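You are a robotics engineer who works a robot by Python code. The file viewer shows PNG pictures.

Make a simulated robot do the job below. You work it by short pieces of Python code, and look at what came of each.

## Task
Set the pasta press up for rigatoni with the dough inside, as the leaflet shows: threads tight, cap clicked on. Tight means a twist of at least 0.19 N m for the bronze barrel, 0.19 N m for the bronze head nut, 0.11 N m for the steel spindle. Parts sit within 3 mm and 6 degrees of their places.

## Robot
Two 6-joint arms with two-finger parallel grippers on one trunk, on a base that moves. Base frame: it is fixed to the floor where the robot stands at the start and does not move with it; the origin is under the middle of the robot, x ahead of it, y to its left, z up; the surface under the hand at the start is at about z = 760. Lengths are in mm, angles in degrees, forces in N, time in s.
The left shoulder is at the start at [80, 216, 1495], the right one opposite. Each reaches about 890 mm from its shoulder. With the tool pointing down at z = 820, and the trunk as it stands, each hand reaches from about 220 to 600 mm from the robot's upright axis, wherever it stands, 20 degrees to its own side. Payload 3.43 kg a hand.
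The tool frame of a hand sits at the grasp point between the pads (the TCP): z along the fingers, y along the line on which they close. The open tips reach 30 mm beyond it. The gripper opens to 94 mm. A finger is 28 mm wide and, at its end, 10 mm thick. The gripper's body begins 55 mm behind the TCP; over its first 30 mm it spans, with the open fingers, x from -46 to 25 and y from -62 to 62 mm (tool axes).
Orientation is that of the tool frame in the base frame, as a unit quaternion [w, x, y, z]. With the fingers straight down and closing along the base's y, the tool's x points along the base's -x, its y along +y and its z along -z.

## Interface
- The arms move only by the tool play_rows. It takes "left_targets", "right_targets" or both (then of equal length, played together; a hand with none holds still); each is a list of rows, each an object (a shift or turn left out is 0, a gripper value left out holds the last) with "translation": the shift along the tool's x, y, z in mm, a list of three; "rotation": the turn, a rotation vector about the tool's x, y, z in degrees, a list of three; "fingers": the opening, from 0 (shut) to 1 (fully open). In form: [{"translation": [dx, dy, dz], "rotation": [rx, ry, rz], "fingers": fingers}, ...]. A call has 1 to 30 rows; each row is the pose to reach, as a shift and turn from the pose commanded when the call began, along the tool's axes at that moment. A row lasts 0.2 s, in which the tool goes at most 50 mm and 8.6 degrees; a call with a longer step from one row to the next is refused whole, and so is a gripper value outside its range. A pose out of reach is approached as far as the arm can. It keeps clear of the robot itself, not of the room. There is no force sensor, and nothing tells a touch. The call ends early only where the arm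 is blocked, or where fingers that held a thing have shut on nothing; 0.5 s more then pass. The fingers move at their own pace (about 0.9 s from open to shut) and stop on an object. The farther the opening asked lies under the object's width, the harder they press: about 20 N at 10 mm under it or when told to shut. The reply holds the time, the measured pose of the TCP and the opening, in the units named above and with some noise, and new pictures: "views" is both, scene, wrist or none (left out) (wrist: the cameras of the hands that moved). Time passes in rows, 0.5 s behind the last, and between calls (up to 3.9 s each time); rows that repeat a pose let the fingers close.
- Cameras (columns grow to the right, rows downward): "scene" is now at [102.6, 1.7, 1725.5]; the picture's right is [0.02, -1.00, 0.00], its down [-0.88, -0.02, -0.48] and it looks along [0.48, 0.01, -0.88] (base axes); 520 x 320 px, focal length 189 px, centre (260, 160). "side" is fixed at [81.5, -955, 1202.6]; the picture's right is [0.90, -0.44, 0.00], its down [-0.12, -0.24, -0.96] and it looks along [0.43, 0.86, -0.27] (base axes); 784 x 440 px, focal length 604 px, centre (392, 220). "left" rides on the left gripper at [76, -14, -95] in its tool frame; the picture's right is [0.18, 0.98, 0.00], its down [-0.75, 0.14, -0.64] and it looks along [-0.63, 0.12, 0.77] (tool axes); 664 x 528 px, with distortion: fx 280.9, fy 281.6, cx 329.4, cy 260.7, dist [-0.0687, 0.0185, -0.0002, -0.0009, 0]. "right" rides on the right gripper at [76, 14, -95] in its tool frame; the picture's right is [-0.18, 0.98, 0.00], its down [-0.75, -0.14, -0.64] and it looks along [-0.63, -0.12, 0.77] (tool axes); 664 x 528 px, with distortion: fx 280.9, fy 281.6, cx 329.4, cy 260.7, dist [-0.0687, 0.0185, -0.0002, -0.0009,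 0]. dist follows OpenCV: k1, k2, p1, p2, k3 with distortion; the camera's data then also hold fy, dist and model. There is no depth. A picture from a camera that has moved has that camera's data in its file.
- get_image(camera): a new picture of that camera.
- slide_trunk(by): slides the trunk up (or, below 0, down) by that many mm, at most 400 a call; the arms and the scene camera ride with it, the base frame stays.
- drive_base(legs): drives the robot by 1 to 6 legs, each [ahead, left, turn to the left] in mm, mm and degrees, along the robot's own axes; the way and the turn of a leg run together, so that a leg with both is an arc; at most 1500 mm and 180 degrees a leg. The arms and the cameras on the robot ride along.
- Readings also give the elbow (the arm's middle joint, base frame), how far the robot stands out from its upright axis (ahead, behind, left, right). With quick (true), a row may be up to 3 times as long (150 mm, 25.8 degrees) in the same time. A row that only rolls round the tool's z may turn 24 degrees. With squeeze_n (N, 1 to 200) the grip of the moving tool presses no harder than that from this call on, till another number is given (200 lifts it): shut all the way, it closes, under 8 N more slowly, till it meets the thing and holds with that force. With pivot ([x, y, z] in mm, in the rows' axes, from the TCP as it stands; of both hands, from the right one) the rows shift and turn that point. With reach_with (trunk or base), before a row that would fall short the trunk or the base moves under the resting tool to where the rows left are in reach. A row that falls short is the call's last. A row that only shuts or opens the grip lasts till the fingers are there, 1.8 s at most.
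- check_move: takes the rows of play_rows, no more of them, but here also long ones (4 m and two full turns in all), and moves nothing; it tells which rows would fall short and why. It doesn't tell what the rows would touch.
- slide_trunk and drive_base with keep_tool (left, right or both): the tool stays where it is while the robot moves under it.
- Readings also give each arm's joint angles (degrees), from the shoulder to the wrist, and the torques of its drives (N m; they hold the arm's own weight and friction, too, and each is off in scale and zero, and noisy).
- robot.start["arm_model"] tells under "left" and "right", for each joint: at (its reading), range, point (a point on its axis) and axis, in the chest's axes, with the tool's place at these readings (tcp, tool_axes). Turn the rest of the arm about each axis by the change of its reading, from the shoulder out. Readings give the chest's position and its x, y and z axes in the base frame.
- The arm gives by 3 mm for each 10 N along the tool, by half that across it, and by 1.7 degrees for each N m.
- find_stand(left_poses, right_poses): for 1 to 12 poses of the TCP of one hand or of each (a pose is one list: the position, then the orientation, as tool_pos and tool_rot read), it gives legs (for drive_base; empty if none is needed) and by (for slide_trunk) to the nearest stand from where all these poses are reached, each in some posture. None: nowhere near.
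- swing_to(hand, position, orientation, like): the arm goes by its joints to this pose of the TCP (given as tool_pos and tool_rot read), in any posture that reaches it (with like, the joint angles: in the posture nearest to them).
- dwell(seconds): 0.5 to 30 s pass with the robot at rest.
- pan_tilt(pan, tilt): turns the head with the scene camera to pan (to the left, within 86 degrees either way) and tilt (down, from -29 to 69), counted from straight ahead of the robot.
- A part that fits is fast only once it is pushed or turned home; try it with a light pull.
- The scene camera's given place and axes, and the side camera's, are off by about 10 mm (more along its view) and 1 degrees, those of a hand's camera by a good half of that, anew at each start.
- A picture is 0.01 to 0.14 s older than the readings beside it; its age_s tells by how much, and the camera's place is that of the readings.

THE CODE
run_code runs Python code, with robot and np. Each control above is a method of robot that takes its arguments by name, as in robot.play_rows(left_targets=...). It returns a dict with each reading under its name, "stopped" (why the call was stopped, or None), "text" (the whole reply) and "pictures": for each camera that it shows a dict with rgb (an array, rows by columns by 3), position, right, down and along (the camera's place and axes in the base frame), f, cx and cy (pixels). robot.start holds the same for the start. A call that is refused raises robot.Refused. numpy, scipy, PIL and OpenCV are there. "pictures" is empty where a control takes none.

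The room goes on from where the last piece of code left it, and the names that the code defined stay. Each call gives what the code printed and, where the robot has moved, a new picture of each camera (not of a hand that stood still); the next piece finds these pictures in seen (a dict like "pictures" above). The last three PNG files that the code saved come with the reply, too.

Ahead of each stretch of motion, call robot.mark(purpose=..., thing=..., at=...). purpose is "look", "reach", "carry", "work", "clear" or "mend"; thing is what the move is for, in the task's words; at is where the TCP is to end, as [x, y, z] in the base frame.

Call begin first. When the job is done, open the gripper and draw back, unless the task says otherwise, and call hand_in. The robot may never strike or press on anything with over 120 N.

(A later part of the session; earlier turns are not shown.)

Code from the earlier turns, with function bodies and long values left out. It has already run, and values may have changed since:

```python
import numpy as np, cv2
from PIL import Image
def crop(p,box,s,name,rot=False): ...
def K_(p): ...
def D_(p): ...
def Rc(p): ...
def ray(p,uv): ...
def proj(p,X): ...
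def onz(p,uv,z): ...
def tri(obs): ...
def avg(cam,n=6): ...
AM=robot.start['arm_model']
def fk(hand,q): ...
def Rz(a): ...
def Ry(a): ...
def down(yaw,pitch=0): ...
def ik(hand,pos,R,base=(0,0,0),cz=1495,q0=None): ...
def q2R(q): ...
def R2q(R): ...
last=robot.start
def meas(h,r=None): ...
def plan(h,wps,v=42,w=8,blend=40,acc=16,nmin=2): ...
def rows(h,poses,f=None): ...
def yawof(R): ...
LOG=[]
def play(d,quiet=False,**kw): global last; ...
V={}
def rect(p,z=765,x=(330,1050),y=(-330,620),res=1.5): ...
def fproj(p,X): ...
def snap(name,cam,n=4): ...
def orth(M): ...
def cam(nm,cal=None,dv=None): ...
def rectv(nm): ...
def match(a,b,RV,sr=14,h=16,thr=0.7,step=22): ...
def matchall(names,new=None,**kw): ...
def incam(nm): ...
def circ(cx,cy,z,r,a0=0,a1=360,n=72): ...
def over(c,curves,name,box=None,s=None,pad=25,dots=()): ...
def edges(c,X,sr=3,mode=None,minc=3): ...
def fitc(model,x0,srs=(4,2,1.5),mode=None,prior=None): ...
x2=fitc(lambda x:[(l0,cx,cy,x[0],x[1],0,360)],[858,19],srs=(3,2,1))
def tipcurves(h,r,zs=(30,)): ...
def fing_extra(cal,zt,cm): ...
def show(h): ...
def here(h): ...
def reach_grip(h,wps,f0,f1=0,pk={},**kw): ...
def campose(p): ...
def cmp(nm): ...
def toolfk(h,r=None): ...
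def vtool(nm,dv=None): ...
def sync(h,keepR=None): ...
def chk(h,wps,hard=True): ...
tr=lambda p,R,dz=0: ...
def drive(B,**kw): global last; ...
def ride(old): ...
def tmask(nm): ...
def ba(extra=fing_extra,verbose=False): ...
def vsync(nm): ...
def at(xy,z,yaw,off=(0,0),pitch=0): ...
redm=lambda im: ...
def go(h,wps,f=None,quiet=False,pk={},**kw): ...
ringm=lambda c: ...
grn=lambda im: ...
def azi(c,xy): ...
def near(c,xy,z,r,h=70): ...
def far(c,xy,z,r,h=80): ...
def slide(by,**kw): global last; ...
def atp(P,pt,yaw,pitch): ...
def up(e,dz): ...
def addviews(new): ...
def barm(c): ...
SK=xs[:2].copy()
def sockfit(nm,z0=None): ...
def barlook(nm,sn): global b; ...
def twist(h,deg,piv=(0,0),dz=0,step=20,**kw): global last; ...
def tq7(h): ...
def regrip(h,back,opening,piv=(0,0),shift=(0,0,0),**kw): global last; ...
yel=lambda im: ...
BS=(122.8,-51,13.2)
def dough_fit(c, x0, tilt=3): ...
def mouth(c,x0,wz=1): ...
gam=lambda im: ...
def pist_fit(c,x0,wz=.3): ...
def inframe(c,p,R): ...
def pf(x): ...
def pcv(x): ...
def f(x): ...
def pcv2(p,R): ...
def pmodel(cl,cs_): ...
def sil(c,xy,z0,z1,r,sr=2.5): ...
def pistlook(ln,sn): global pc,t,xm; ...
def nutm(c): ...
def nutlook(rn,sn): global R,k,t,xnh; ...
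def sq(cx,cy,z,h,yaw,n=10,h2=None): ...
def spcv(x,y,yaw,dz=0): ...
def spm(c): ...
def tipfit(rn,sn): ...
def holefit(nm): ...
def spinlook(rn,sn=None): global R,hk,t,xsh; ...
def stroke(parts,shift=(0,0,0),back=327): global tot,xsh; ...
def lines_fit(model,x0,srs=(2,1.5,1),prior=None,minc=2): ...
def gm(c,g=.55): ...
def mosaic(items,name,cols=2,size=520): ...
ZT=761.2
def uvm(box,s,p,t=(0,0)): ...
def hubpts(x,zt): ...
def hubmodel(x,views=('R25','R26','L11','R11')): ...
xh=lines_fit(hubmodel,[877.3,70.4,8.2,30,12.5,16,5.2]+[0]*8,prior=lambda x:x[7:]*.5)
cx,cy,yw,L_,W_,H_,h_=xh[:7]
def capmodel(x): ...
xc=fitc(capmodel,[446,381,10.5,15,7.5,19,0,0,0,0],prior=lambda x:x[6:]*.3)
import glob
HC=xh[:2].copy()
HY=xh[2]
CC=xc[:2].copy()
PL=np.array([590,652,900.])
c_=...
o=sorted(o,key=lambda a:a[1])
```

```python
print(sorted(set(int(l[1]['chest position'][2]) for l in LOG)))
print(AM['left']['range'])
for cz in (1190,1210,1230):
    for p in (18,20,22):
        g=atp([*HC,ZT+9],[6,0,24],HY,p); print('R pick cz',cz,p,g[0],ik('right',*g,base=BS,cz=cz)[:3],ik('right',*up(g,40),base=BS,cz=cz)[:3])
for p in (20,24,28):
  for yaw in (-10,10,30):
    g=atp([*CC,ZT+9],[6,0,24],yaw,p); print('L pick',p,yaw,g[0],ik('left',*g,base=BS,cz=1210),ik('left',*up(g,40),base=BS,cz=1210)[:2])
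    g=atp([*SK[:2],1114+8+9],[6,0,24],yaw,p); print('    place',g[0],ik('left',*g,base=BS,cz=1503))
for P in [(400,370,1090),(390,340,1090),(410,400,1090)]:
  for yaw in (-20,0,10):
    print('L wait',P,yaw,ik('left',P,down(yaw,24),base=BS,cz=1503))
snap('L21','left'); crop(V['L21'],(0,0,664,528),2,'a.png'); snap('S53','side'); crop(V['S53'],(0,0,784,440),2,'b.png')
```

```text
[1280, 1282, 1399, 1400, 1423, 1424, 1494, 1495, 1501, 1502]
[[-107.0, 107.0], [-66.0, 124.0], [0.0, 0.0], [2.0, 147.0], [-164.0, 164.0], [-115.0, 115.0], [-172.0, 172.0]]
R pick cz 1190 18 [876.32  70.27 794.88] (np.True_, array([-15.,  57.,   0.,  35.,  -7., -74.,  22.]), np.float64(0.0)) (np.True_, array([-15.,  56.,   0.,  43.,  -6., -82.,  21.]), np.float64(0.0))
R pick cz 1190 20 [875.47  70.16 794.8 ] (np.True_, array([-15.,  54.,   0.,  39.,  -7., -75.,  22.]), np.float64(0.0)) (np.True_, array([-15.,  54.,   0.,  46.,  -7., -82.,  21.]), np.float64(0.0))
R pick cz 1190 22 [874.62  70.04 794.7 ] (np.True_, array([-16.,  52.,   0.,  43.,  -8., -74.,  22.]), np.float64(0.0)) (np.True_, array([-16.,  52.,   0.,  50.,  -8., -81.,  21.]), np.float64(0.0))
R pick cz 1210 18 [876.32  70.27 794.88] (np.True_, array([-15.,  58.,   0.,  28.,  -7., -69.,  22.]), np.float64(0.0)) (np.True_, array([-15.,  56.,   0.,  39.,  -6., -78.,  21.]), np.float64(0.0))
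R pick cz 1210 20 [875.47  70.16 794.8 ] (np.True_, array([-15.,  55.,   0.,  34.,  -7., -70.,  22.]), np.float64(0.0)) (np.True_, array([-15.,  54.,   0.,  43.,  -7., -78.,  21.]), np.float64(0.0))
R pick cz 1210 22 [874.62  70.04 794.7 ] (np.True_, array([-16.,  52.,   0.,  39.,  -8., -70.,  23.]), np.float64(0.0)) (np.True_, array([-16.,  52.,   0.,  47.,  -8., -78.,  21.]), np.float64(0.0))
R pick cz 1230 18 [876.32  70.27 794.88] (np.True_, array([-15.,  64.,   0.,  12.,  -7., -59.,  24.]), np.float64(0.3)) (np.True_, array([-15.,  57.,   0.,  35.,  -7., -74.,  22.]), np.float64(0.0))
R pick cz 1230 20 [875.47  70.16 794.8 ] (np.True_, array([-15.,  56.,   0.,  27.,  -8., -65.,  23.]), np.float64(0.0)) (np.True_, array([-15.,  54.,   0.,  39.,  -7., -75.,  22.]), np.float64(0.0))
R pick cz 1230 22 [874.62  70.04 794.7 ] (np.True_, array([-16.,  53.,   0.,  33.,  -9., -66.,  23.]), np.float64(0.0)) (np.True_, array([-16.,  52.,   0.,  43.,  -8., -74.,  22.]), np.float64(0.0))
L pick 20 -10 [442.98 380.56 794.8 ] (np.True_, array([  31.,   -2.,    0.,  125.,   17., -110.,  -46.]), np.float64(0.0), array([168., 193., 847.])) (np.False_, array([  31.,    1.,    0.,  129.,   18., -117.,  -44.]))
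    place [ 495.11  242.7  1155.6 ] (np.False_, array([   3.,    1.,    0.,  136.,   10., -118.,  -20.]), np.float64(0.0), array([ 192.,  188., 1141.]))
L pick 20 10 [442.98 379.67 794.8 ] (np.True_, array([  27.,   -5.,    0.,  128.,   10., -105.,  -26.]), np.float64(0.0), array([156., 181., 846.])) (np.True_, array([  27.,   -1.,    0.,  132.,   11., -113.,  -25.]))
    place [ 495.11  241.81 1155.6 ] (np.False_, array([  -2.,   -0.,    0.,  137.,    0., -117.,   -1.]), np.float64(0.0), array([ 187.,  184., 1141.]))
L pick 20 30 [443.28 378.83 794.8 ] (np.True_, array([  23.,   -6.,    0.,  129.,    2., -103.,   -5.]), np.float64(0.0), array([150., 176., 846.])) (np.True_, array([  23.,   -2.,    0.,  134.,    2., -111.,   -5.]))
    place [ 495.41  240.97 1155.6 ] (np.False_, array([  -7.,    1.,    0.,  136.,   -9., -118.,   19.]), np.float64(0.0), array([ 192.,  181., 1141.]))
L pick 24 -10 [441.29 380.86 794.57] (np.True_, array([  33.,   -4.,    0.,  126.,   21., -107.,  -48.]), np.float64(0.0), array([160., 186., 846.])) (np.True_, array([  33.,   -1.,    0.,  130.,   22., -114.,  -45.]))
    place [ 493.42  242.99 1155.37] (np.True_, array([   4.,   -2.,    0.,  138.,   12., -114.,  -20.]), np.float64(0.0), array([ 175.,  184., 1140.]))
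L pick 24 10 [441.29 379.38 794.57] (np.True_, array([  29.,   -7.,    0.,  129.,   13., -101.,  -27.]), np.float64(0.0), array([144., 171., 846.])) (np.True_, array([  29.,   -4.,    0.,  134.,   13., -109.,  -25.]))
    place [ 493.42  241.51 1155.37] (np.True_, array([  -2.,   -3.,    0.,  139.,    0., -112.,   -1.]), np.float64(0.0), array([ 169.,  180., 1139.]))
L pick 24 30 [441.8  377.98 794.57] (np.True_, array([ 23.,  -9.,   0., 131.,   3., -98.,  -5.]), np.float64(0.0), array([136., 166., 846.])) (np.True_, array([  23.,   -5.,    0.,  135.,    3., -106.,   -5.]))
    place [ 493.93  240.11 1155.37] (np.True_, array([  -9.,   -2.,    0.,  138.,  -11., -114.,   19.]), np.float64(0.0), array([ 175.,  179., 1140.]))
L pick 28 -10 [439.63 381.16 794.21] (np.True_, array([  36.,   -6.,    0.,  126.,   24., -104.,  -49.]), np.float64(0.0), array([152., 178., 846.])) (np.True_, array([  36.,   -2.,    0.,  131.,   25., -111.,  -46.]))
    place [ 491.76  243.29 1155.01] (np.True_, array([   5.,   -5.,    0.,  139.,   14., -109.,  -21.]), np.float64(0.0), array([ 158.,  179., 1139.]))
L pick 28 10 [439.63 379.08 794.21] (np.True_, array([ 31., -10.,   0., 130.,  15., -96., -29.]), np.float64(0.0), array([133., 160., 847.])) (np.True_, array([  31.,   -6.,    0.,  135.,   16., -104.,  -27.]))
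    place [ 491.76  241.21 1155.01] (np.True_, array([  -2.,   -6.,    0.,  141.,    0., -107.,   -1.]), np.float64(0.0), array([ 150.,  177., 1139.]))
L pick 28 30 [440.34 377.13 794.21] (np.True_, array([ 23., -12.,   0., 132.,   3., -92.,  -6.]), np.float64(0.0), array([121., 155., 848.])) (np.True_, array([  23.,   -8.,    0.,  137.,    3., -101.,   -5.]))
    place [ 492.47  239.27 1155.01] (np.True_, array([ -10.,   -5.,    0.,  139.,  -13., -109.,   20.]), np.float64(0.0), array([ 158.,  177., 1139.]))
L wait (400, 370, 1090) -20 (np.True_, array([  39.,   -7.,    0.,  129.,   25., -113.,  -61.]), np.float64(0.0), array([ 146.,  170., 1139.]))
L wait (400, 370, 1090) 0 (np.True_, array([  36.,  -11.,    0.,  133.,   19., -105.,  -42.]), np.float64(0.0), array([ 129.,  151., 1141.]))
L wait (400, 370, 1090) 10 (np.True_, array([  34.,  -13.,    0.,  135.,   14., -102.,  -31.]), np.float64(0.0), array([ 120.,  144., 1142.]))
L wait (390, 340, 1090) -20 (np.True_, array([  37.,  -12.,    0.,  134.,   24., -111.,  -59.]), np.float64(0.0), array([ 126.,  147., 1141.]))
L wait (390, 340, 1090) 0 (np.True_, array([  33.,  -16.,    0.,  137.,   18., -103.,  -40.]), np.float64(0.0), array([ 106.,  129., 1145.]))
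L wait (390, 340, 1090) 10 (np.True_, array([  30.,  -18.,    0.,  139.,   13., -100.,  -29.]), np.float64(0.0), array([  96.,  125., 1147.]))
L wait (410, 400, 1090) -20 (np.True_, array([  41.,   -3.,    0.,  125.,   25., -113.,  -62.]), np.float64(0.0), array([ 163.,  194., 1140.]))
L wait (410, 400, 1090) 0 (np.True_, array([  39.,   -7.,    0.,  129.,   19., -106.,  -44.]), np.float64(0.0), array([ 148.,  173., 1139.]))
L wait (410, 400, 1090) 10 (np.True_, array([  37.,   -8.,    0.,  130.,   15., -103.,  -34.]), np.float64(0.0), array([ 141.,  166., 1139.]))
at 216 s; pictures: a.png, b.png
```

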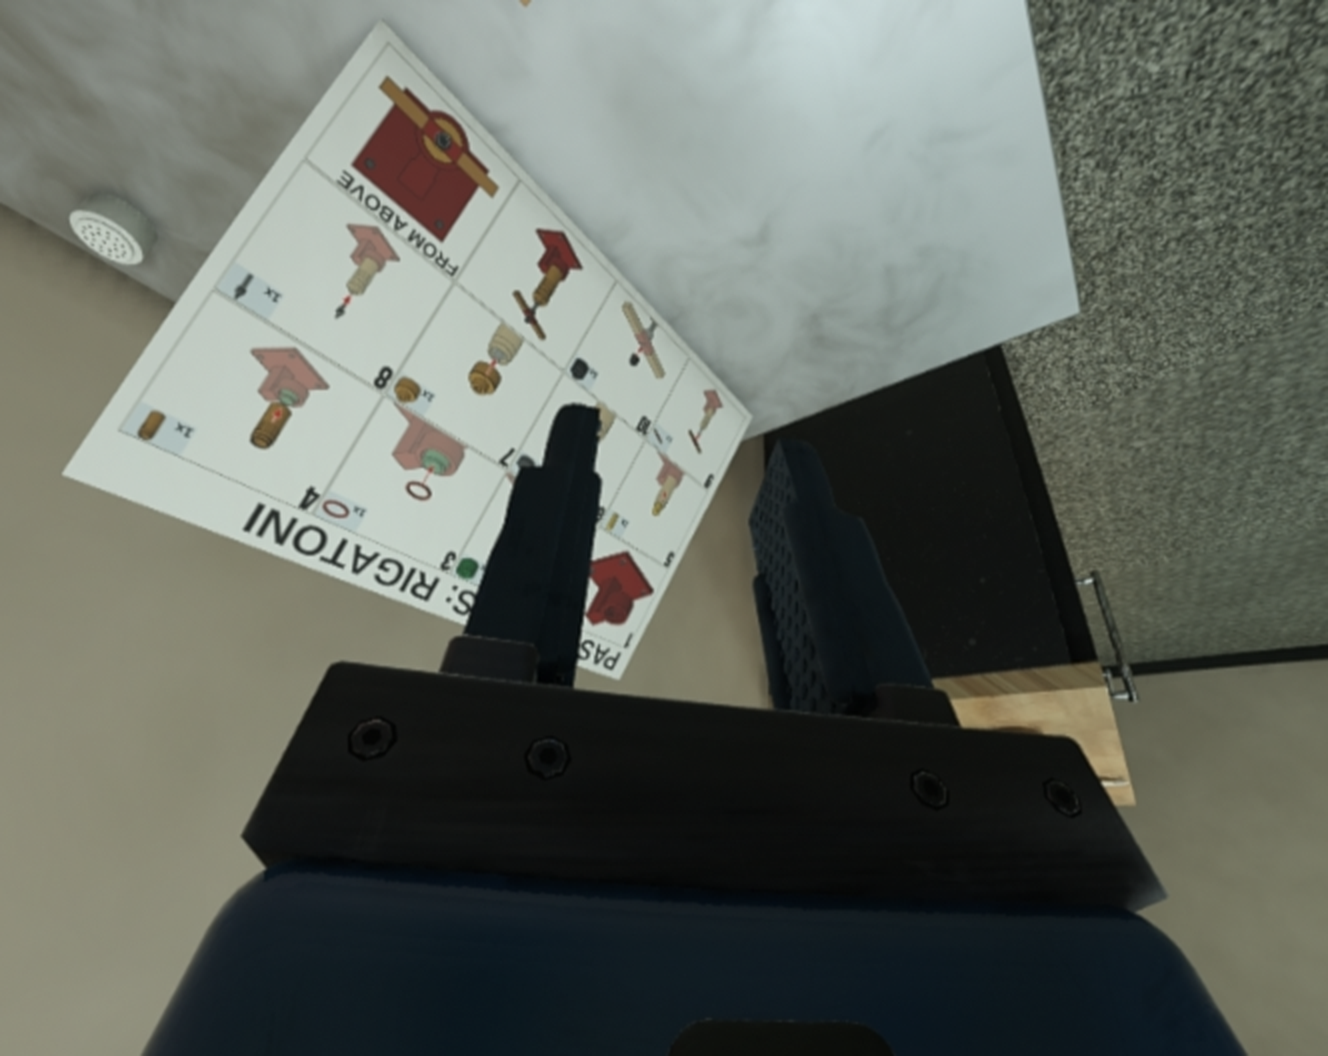

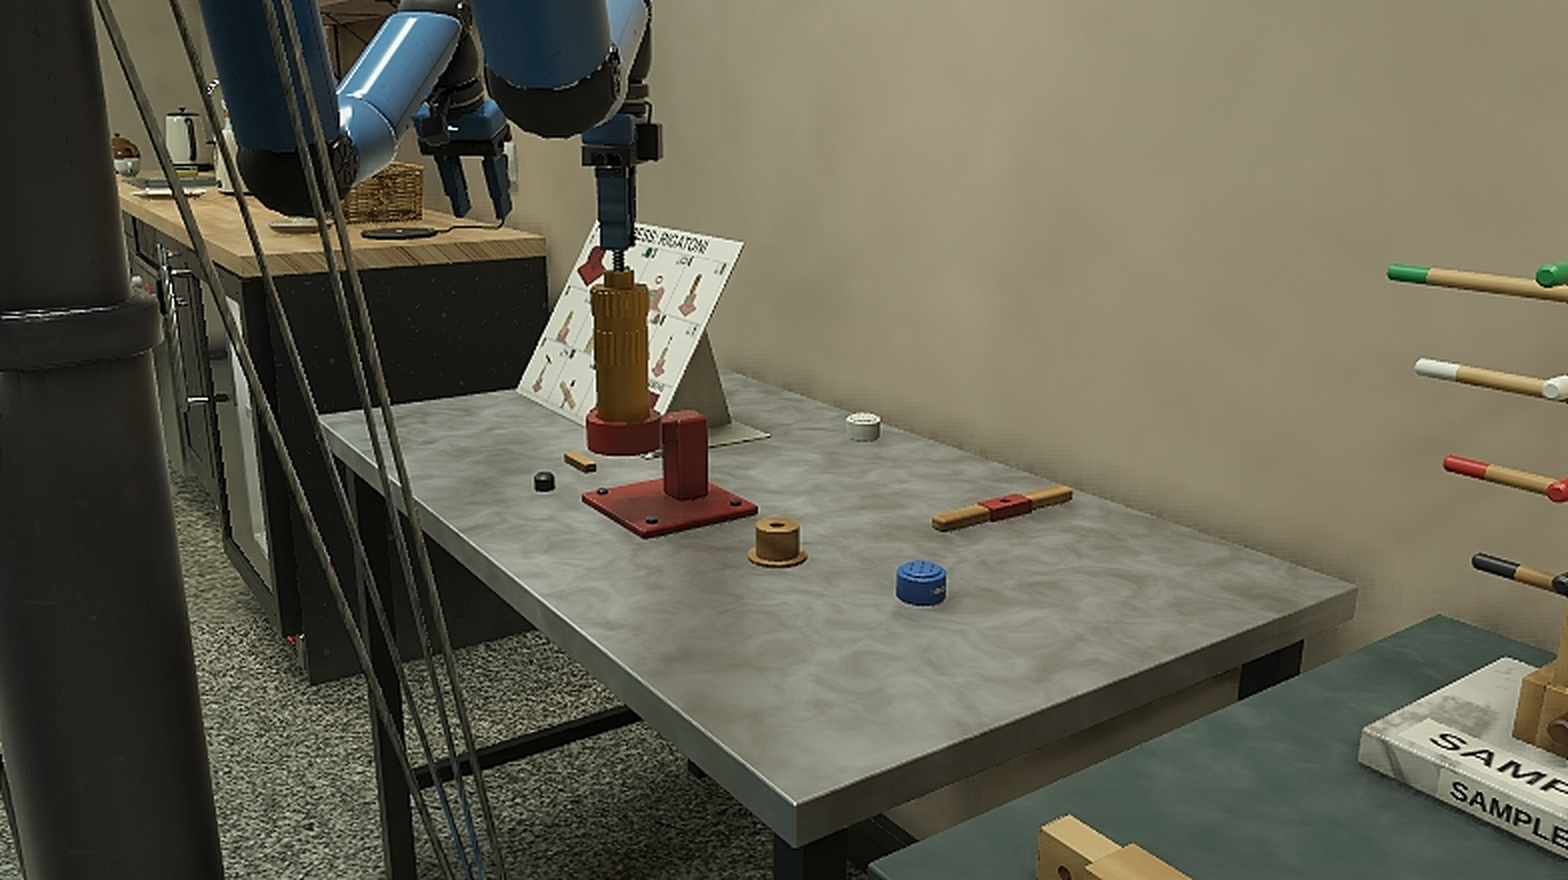

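```python
PR,PLf=20,25
def lowz(p): return 14*np.sin(np.radians(p))+29*np.cos(np.radians(p))
def grippose(xy,zb,yaw,p,fwd,gap=1.5):
    """part's axis at xy, its bottom at zb; low fingertip corner gap above the bottom, axis fwd mm ahead of TCP"""
    d=np.array([np.cos(np.radians(yaw)),np.sin(np.radians(yaw))])
    return (np.r_[np.array(xy[:2])-fwd*d,zb+gap+lowz(p)],down(yaw,p))
gH=grippose(HC,ZT,HY,PR,6); gC=grippose(CC,ZT,10,PLf,6); print(gH[0],gC[0])
DZ=287
r0=here('right'); d_=-r0[1][:,0]
wr=[(r0[0]+d_*55+[0,0,12],r0[1]),up(gH,35+DZ)]; wl=[up(gC,35+DZ)]
pr=plan('right',wr,blend=25); pl=plan('left',wl,v=20,w=5,acc=8)
print(len(pr),len(pl)); chk('right',pr); chk('left',pl)
robot.mark(purpose='clear',thing='steel spindle',at=[float(a) for a in r0[0]])
play({'right':([r0],50)})
assert last['right_gripper_width']>45
robot.mark(purpose='reach',thing='handle (right hand) and cap (left hand)',at=[float(a) for a in gH[0]])
play({'right':(pr,50),'left':(pl,44)})
slide(gH[0][2]+35-toolfk('right')[0][2])
snap('R49','right'); snap('L22','left'); snap('S54','side')
```

```text
[872.07  69.7  794.74] [439.6  379.08 794.9 ]
13 11
right t 216.8 fk [ 497.9   241.74 1082.45] err [ 0.18 -0.42 -0.38] read-fk [-0.8   1.06  1.95] rot err [0.01 0.21 0.05] yaw -32.9 w 49.6 
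   q [-49.7, 33.9, 0.0, 74.7, 0.2, -108.7, 95.8] tq [1.11, 18.99, -0.12, 7.12, -0.08, -0.12, -0.02] chest [122.8, -52.0, 1502.0] 
right t 220.0 fk [ 871.46   69.45 1114.87] err [-0.61 -0.26 -1.87] read-fk [ 0.74 -0.05  1.63] rot err [ 0.12  0.34 -0.12] yaw 7.5 w 49.6 
   q [-15.6, 53.0, 0.0, 42.8, -7.0, -77.4, 21.6] tq [0.71, 22.39, -0.16, 8.06, -0.29, 0.2, 0.05] chest [122.9, -51.7, 1501.9] 
left t 220.0 fk [ 440.84  377.36 1115.54] err [ 1.24 -1.71 -1.35] read-fk [-1.54 -0.36  0.56] rot err [-0.23  0.31  0.14] yaw 10.1 w 43.6 
   q [29.2, -5.4, 0.0, 133.0, 13.5, -106.0, -25.9] tq [0.3, 6.2, 0.33, 6.01, 0.32, 0.44, -0.04] chest [122.9, -51.7, 1501.9] 
left t 223.8 fk [439.25 378.2  833.33] err [ 1.39 -1.21 -0.17] read-fk [ 1.65  0.3  -0.53] rot err [-0.21  0.18  0.16] yaw 10.2 w 43.6 
   q [29.3, -5.3, 0.0, 133.1, 13.6, -106.1, -25.9] tq [0.5, 5.47, 0.35, 5.73, 0.28, 0.51, -0.08] chest [121.2, -51.4, 1218.5] 
right t 223.8 fk [870.39  70.14 832.76] err [ 0.04  0.07 -0.58] read-fk [ 1.51 -0.54 -0.36] rot err [ 0.17  0.25 -0.12] yaw 7.6 w 49.6 
   q [-15.6, 53.1, 0.0, 42.8, -7.0, -77.4, 21.6] tq [1.22, 22.8, -0.19, 7.62, -0.23, 0.36, 0.04] chest [121.2, -51.4, 1218.5]
at 224 s; pictures: scene, right, left, side
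```

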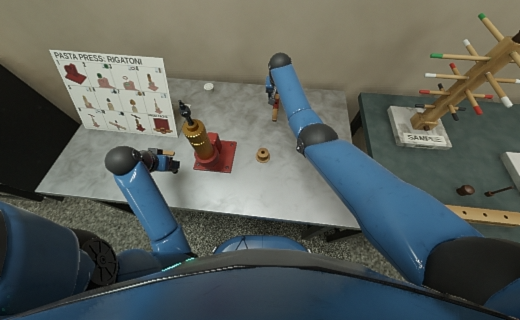

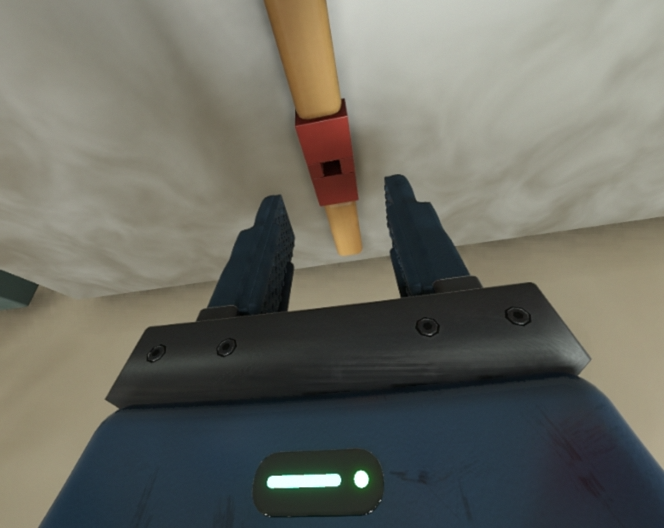

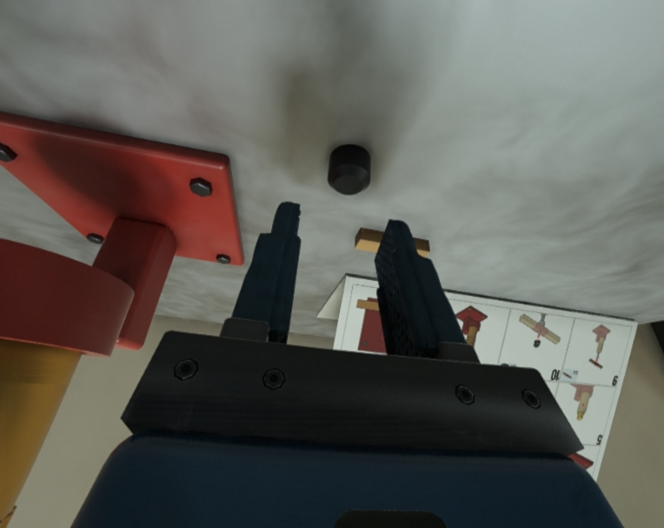

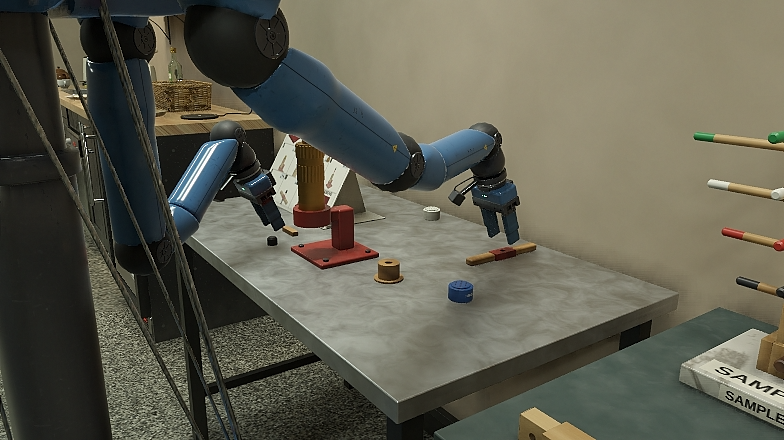

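```python
addviews(['R49','L22'])
print(vtool('R49')[0],vtool('L22')[0])
def hub1(c_,x,hole=True,farend=True):
    cx,cy,yaw,L,W,zt,h=x[:7]
    P=lambda a,b: Rz(yaw)@[a,b,0]+[cx,cy,zt]
    E=[(P(-L,W),P(0,W)),(P(0,W),P(L,W)),(P(-L,-W),P(0,-W)),(P(0,-W),P(L,-W)),(P(-L,-W),P(-L,W)),(P(L,-W),P(L,W)),
       (P(-h,-h),P(h,-h)),(P(-h,h),P(h,h)),(P(-h,-h),P(-h,h)),(P(h,-h),P(h,h))]
    return [(c_,a,b) for a,b in E]
c_=cam('R49')
x1=lines_fit(lambda x:hub1(c_,x),[*HC,HY,30,12.85,ZT+15.7,5.16],prior=lambda x:(x[5]-ZT-15.7)*50)
over(c_,[sq(x1[0],x1[1],x1[5],x1[3],x1[2],20,x1[4]),sq(x1[0],x1[1],ZT,x1[3],x1[2],20,x1[4]),sq(x1[0],x1[1],x1[5],x1[6],x1[2])]+tipcurves('right',last,(29,)),'a.png')
cl=gm(cam('L22'))
def cap1(c_,x,zb=None):
    cx,cy,r,h1,r2,h2=x[:6]; xy=np.array([cx,cy]); zb=ZT if zb is None else zb
    return [near(c_,xy,zb,r,80),near(c_,xy,zb+h1,r,60),far(c_,xy,zb+h2,r2,40),near(c_,xy,zb+h2,r2,40)]
x2=fitc(lambda x:cap1(cl,x),[*CC,11.66,14.45,7.75,18.7])
over(cl,[circ(*x2[:2],ZT,x2[2]),circ(*x2[:2],ZT+x2[3],x2[2]),circ(*x2[:2],ZT+x2[5],x2[4])]+tipcurves('left',last,(29,)),'b.png')
```

```text
Traceback (most recent call last):
  File "code92", line 1, in <module>
    addviews(['R49','L22'])
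    ~~~~~~~~^^^^^^^^^^^^^^^
  File "code34", line 7, in addviews
    with contextlib.redirect_stdout(b): matchall(NAMES,new=new,sr=5,thr=.8); ba()
                                        ~~~~~~~~^^^^^^^^^^^^^^^^^^^^^^^^^^^
  File "code8", line 69, in matchall
    RV={n:rectv(n) for n in names}
          ~~~~~^^^
  File "code8", line 45, in rectv
    c=cam(nm); im,uv,W=rect(c,ZT[0],res=RES)
                              ~~^^^
TypeError: 'float' object is not subscriptable
at 224 s; pictures: none, as the robot has not moved
```

```python
ZTb=761.2; ZT=[761.2]
addviews(['R49','L22']); print(ZT)
print(vtool('R49')[0],vtool('L22')[0])
def hub1(c_,x,hole=True,farend=True):
    cx,cy,yaw,L,W,zt,h=x[:7]
    P=lambda a,b: Rz(yaw)@[a,b,0]+[cx,cy,zt]
    E=[(P(-L,W),P(0,W)),(P(0,W),P(L,W)),(P(-L,-W),P(0,-W)),(P(0,-W),P(L,-W)),(P(-L,-W),P(-L,W)),(P(L,-W),P(L,W)),
       (P(-h,-h),P(h,-h)),(P(-h,h),P(h,h)),(P(-h,-h),P(-h,h)),(P(h,-h),P(h,h))]
    return [(c_,a,b) for a,b in E]
c_=cam('R49')
x1=lines_fit(lambda x:hub1(c_,x),[*HC,HY,30,12.85,ZTb+15.7,5.16],prior=lambda x:(x[5]-ZTb-15.7)*50)
over(c_,[sq(x1[0],x1[1],x1[5],x1[3],x1[2],20,x1[4]),sq(x1[0],x1[1],ZTb,x1[3],x1[2],20,x1[4]),sq(x1[0],x1[1],x1[5],x1[6],x1[2])],'a.png')
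cl=gm(cam('L22'))
def cap1(c_,x,zb=None):
    cx,cy,r,h1,r2,h2=x[:6]; xy=np.array([cx,cy]); zb=ZTb if zb is None else zb
    return [near(c_,xy,zb,r,80),near(c_,xy,zb+h1,r,60),far(c_,xy,zb+h2,r2,40),near(c_,xy,zb+h2,r2,40)]
x2=fitc(lambda x:cap1(cl,x),[*CC,11.66,14.45,7.75,18.7])
over(cl,[circ(*x2[:2],ZTb,x2[2]),circ(*x2[:2],ZTb+x2[3],x2[2]),circ(*x2[:2],ZTb+x2[5],x2[4])],'b.png')
```

```text
{'R49': 137, 'L22': 66}
left [ 4.38 -6.46  0.83  0.47 -0.2   0.  ] +- [0.35 0.35 0.65 0.03 0.04 0.04]
right [-2.82 -3.42 -5.06 -0.38 -0.22 -0.35] +- [0.23 0.2  0.59 0.03 0.03 0.03]
zt 761.3880322202693 0.6271201286801074
L22 [ 0.6   0.11 -0.01  0.05 -0.   -0.05]
R49 [-0.56 -0.26 -0.95 -0.03  0.    0.05]
[np.float64(761.3880322202693)]
[870.78  69.7  831.86] [441.05 378.2  832.95]
lines [877.99  70.56   7.62  30.09  12.9  776.9    5.24] med 0.08 [12, 12, 12, 12, 12, 12, 11, 12, 12, 12]
a.png box (269, 72, 383, 231) scale 6
fit [445.92 380.07  11.89  14.58   7.92  18.6 ] med res 0.10 n [32, 20, 16, 15]
b.png box (302, 119, 395, 219) scale 10
at 224 s; pictures: a.png, b.png
```

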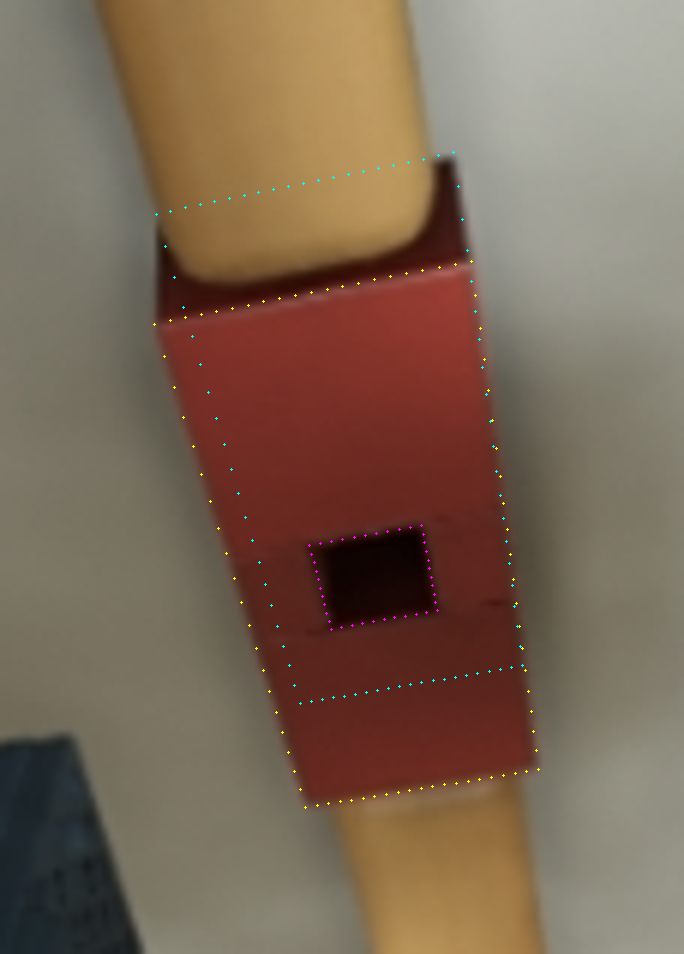

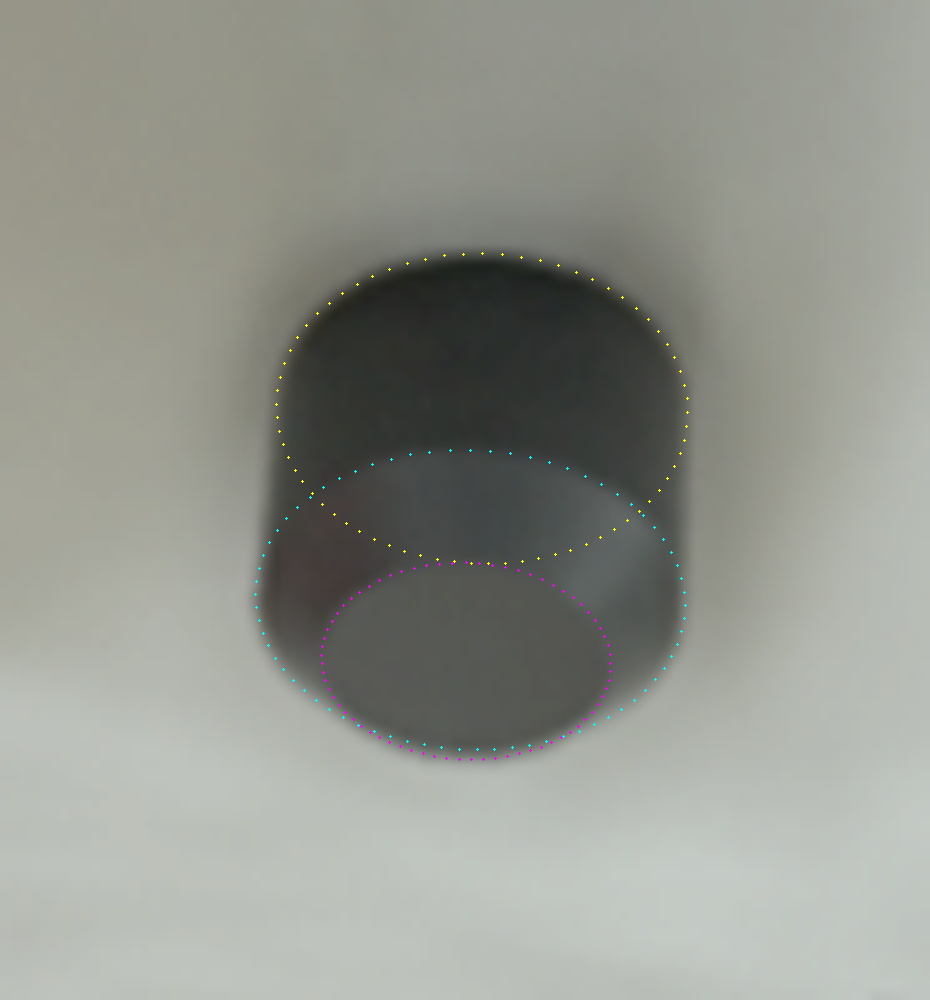

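```python
def padrect(nm,sg):
    c_=gm(incam(nm),.5); h=V[nm]['cam']; w=V[nm]['r'][h+'_gripper_width']/2
    xs=np.arange(25,-25,-.1); zs=np.arange(-15,40,.1); X,Z=np.meshgrid(xs,zs)
    u=fproj(c_,np.stack([X,np.full_like(X,sg*w),Z],-1)).astype(np.float32)-.5
    im=cv2.remap(c_['rgb'],u[...,0],u[...,1],cv2.INTER_CUBIC)
    for x in (-14,0,14): im[::6,int((25-x)*10)]=(255,255,0)
    for z in (0,10,20,29): im[int((z+15)*10),::6]=(255,255,0)
    print(nm,w*2); return im
Image.fromarray(np.concatenate([padrect('L0',1),padrect('L1',1),padrect('R0',-1)],1)).save('a.png')
```

```text
L0 93.9
L1 93.9
R0 94.0
at 224 s; pictures: a.png
```

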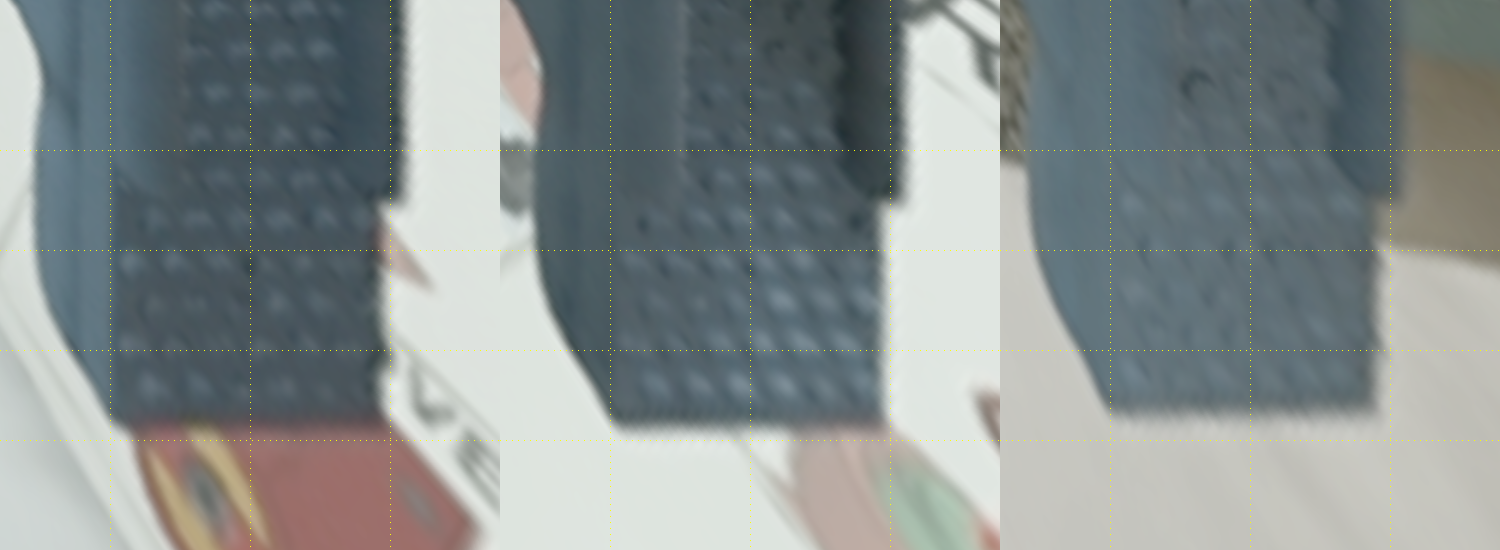

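```python
HC=x1[:2].copy(); HY=x1[2]; CC=x2[:2].copy()
vsync('R49'); vsync('L22')
gH=grippose(HC,ZTb,HY,PR,5,1.0); gC=grippose(CC,ZTb,10,PLf,5,1.2); print(gH[0],gC[0])
pr=plan('right',[gH],v=14,acc=6); pl=plan('left',[gC],v=14,acc=6); chk('right',pr); chk('left',pl)
n=max(len(pr),len(pl)); pr+=[pr[-1]]*(n-len(pr)+1); pl+=[pl[-1]]*(n-len(pl)+1)
robot.mark(purpose='reach',thing='handle (right hand) and cap (left hand)',at=[float(a) for a in gH[0]])
play({'right':(pr,[40]*n+[0]),'left':(pl,[38]*n+[0])},squeeze_n=7)
snap('R50','right'); snap('L23','left'); snap('S55','side')
```

```text
[873.04  69.89 794.24] [440.99 379.21 794.6 ]
right t 226.9 fk [870.96  71.14 794.33] err [-2.08  1.25  0.09] read-fk [ 1.04 -1.14  0.17] rot err [ 0.18 -0.07 -0.05] yaw 7.6 w 25.9 
   q [-15.7, 54.4, 0.0, 33.2, -7.5, -68.9, 22.8] tq [0.98, 22.68, -0.04, 7.73, -0.27, 0.32, 0.01] chest [121.0, -51.5, 1218.6] 
left t 226.9 fk [439.42 378.66 793.57] err [-1.57 -0.55 -1.03] read-fk [ 1.88  0.44 -0.47] rot err [-0.08 -0.05  0.1 ] yaw 10.1 w 23.3 
   q [29.4, -8.6, 0.0, 128.2, 13.3, -97.9, -28.0] tq [0.3, 5.5, 0.3, 6.12, 0.28, 0.3, -0.04] chest [121.0, -51.5, 1218.6]
at 227 s; pictures: scene, right, left, side
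```

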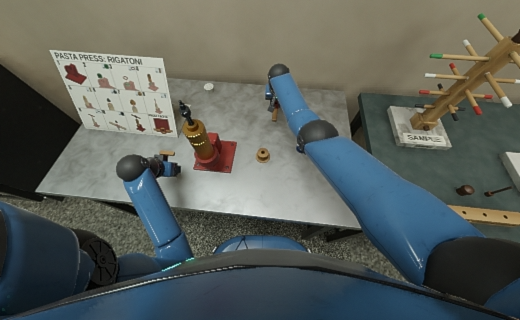

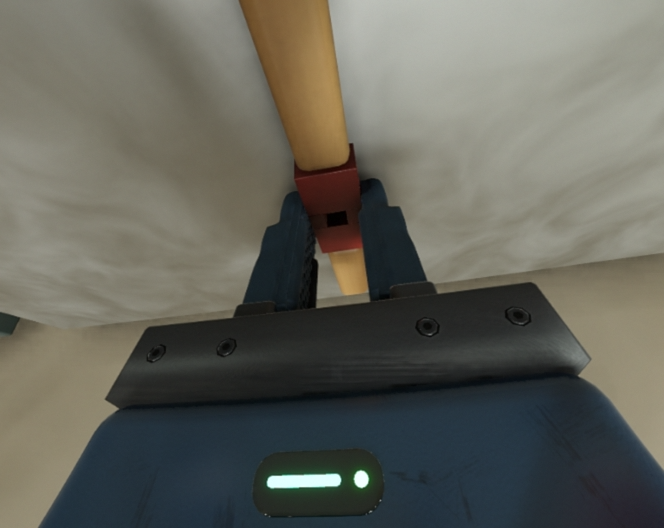

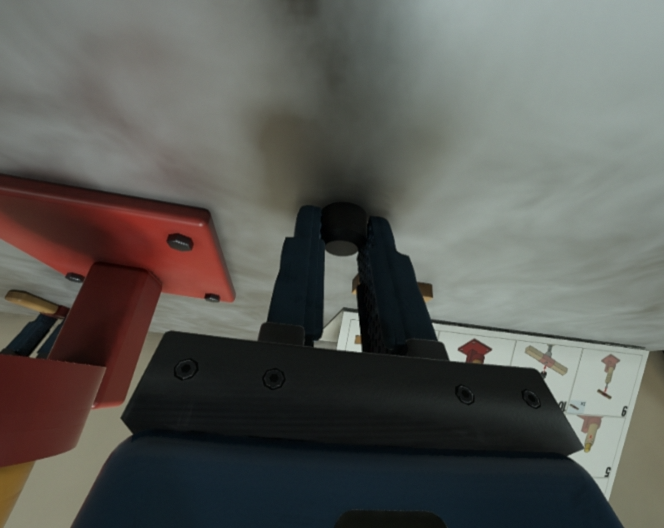

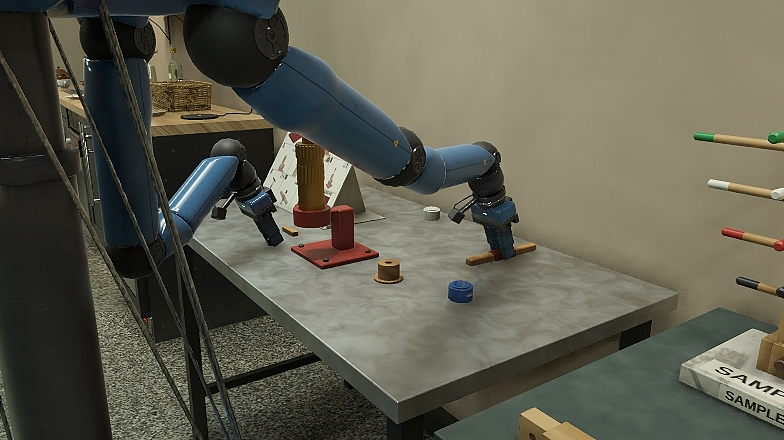

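```python
addviews(['R50','L23']); print(ZT)
print(vtool('R50')[0],vtool('L23')[0])
def hub2(c_,x):
    cx,cy,yaw,L,W,zt,h=x[:7]
    P=lambda a,b: Rz(yaw)@[a,b,0]+[cx,cy,zt]
    E=[(P(-L,W),P(-12,W)),(P(-L,-W),P(-12,-W)),(P(-L,-W),P(-L,W)),(P(L,-W+3),P(L,W-1)),
       (P(-h,-h),P(h,-h)),(P(-h,h),P(h,h)),(P(-h,-h),P(-h,h)),(P(h,-h),P(h,h))]
    return [(c_,a,b) for a,b in E]
c_=cam('R50')
x3=lines_fit(lambda x:hub2(c_,x),x1,prior=lambda x:(x[5]-x1[5])*50,minc=1)
x3b=lines_fit(lambda x:hub2(c_,x),x1,prior=lambda x:(x[3:5]-x1[3:5])*50,minc=1)
over(gm(c_),[sq(x3[0],x3[1],x3[5],x3[3],x3[2],20,x3[4]),sq(x3[0],x3[1],ZTb,x3[3],x3[2],20,x3[4]),sq(x3[0],x3[1],x3[5],x3[6],x3[2])],'a.png')
cl=gm(cam('L23'))
def cap2(c_,x,zb=None):
    cx,cy,r,h1,r2,h2=x[:6]; xy=np.array([cx,cy]); zb=ZTb if zb is None else zb
    return [near(c_,xy,zb,r,65),near(c_,xy,zb+h1,r,60),far(c_,xy,zb+h2,r2,50)]
x4=fitc(lambda x:cap2(cl,x),x2,prior=lambda x:(x[4]-x2[4])*20)
over(cl,[circ(*x4[:2],ZTb,x4[2]),circ(*x4[:2],ZTb+x4[3],x4[2]),circ(*x4[:2],ZTb+x4[5],x4[4])],'b.png')
t,R=vtool('R50'); HT=R.T@(np.r_[x3[:2],ZTb]-t); HR=R.T@Rz(x3[2]); print('hub bottom in tool',HT)
t,R=vtool('L23'); CT=R.T@(np.r_[x4[:2],ZTb]-t); CR=R.T@Rz(10); print('cap bottom in tool',CT)
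```

```text
{'R50': 131, 'L23': 74}
left [ 4.38 -6.49  1.01  0.46 -0.2   0.  ] +- [0.34 0.34 0.62 0.03 0.04 0.04]
right [-2.87 -3.44 -4.88 -0.38 -0.21 -0.36] +- [0.22 0.19 0.57 0.03 0.03 0.03]
zt 761.2793728926292 0.6053135645176088
L23 [ 0.5  -0.07  0.29  0.04 -0.05  0.03]
R50 [ 0.52 -0.26 -0.28  0.01 -0.03 -0.06]
[np.float64(761.2793728926292)]
[872.18  70.27 794.1 ] [440.56 378.54 793.53]
lines [877.91  71.29   7.47  30.13  12.98 776.9    5.24] med 0.20 [12, 12, 12, 12, 5, 12, 12, 12]
lines [877.57  71.28   7.52  30.09  12.9  777.2    5.23] med 0.19 [12, 12, 12, 12, 5, 12, 12, 12]
a.png box (268, 117, 391, 278) scale 6
fit [445.93 378.96  11.91  15.01   7.92  18.8 ] med res 0.10 n [26, 19, 20]
b.png box (292, 176, 392, 281) scale 9
hub bottom in tool [ 5.85  0.15 32.89]
cap bottom in tool [ 8.87 -0.51 31.55]
at 227 s; pictures: a.png, b.png
```

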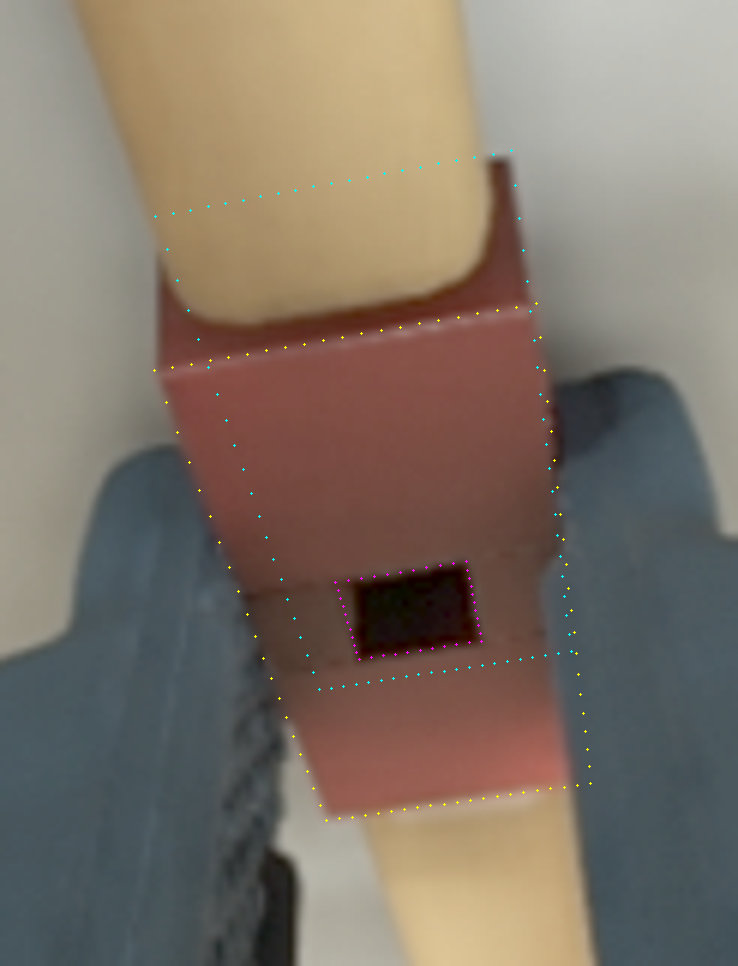

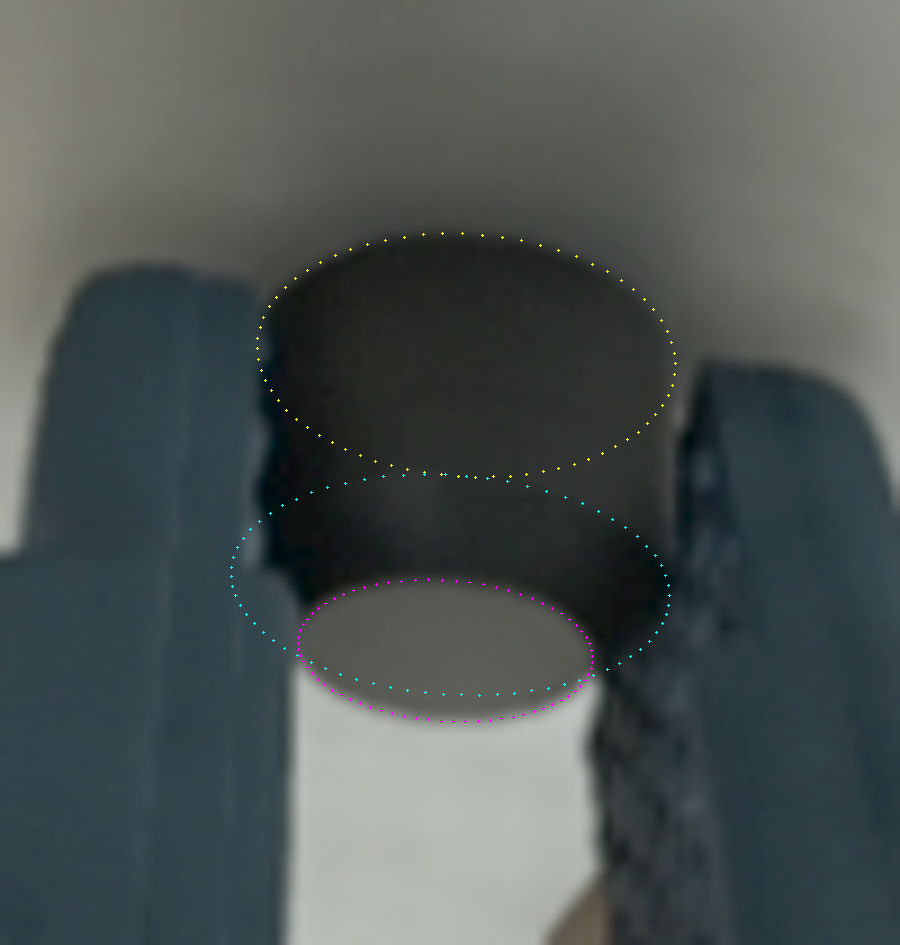

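```python
def hpose(xy,zb,yaw):
    R=Rz(yaw)@HR.T; return (np.r_[xy[:2],zb]-R@HT,R)
def cpose(xy,zb,yaw):
    R=Rz(yaw)@CR.T; return (np.r_[xy[:2],zb]-R@CT,R)
wL=(np.array([395,378,1132.]),down(3,PLf))
print(ik('left',*wL,base=BS,cz=1502), fproj(incam('L23'),(np.array([[*SK[:2],1114],[*SK[:2],1137],[*SK[:2],1032]])-wL[0])@wL[1]))
hov=hpose(SK,1121,97.7); print(hov[0],ik('right',*up(hov,14),base=BS,cz=1502))
robot.mark(purpose='carry',thing='handle (right hand) and cap (left hand)',at=[float(a) for a in hpose(SK,1086.6,97.7)[0]])
play({'right':([here('right')]*2,0),'left':([here('left')]*2,0)},squeeze_n=20)
slide(1502.5-last['chest position'][2])
r0=here('right')
wr=[hpose(np.array(SK[:2])+[175,-85],1134,56),hpose(np.array(SK[:2])+[8,-4],1134,97.7),hov]
pr=plan('right',wr,v=40,w=7.5,blend=60,acc=12); pl=plan('left',[wL],v=20,acc=8); print(len(pr),len(pl))
chk('right',pr); chk('left',pl)
play({'right':(pr,0),'left':(pl,0)})
snap('R51','right'); snap('L24','left'); snap('S56','side')
```

```text
(np.True_, array([  38.,   -8.,    0.,  139.,   20., -112.,  -38.]), np.float64(0.0), array([ 143.,  167., 1138.])) [[131.59 271.41]
 [119.61 301.11]
 [167.89 184.95]]
[ 498.68  236.52 1153.9 ] (np.True_, array([ -44.,   29.,    0.,   98.,   14., -110.,  -33.]), np.float64(0.0), array([ 360.,  -68., 1202.]))
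right t 227.4 fk [870.53  70.94 793.74] err [-2.5   1.04 -0.5 ] read-fk [ 1.47 -0.94  0.76] rot err [ 0.13  0.01 -0.05] yaw 7.6 w 25.9 
   q [-15.7, 54.4, 0.0, 33.1, -7.5, -68.9, 22.8] tq [1.08, 22.67, -0.07, 7.66, -0.21, 0.3, -0.02] chest [120.9, -51.5, 1218.6] 
left t 227.4 fk [439.36 378.66 793.61] err [-1.63 -0.55 -0.99] read-fk [ 1.94  0.44 -0.51] rot err [-0.07 -0.06  0.1 ] yaw 10.1 w 23.0 
   q [29.4, -8.6, 0.0, 128.2, 13.3, -97.9, -28.0] tq [0.56, 5.17, 0.4, 6.35, 0.31, 0.4, -0.06] chest [120.9, -51.5, 1218.6] 
left t 231.4 fk [ 440.44  378.84 1075.16] err [-2.36 -1.06 -1.24] read-fk [ 0.56 -0.54  1.64] rot err [-0.13 -0.03  0.19] yaw 10.2 w 23.0 
   q [29.4, -8.7, 0.0, 128.3, 13.3, -97.9, -27.9] tq [0.28, 5.73, 0.32, 6.83, 0.36, 0.39, 0.0] chest [122.7, -50.8, 1500.4] 
right t 231.4 fk [ 873.18   70.77 1076.19] err [-1.66  0.17  0.16] read-fk [ 0.82 -1.17  1.01] rot err [ 0.12  0.05 -0.15] yaw 7.5 w 25.9 
   q [-15.6, 54.6, 0.0, 32.9, -7.5, -68.9, 22.8] tq [1.12, 24.53, -0.14, 8.66, -0.26, 0.3, -0.04] chest [122.7, -50.8, 1500.4] 
16 7
right t 234.9 fk [ 497.39  235.29 1155.13] err [-1.28 -1.24  1.23] read-fk [ 0.01  0.81 -0.13] rot err [ 0.25 -0.05 -0.1 ] yaw 97.7 w 25.9 
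   q [-44.6, 27.6, 0.0, 97.1, 13.7, -108.4, -33.8] tq [1.38, 17.36, -0.03, 7.93, 0.19, 0.45, -0.01] chest [122.8, -51.8, 1501.7] 
left t 234.9 fk [ 392.57  375.94 1132.25] err [-2.43 -2.06  0.25] read-fk [-0.47  1.06 -0.65] rot err [-0.03  0.23  0.05] yaw 3.0 w 23.0 
   q [38.4, -8.1, 0.0, 139.2, 19.9, -112.8, -37.7] tq [0.41, 4.85, 0.32, 5.8, 0.39, 0.43, -0.06] chest [122.8, -51.8, 1501.7]
at 235 s; pictures: scene, right, left, side
```

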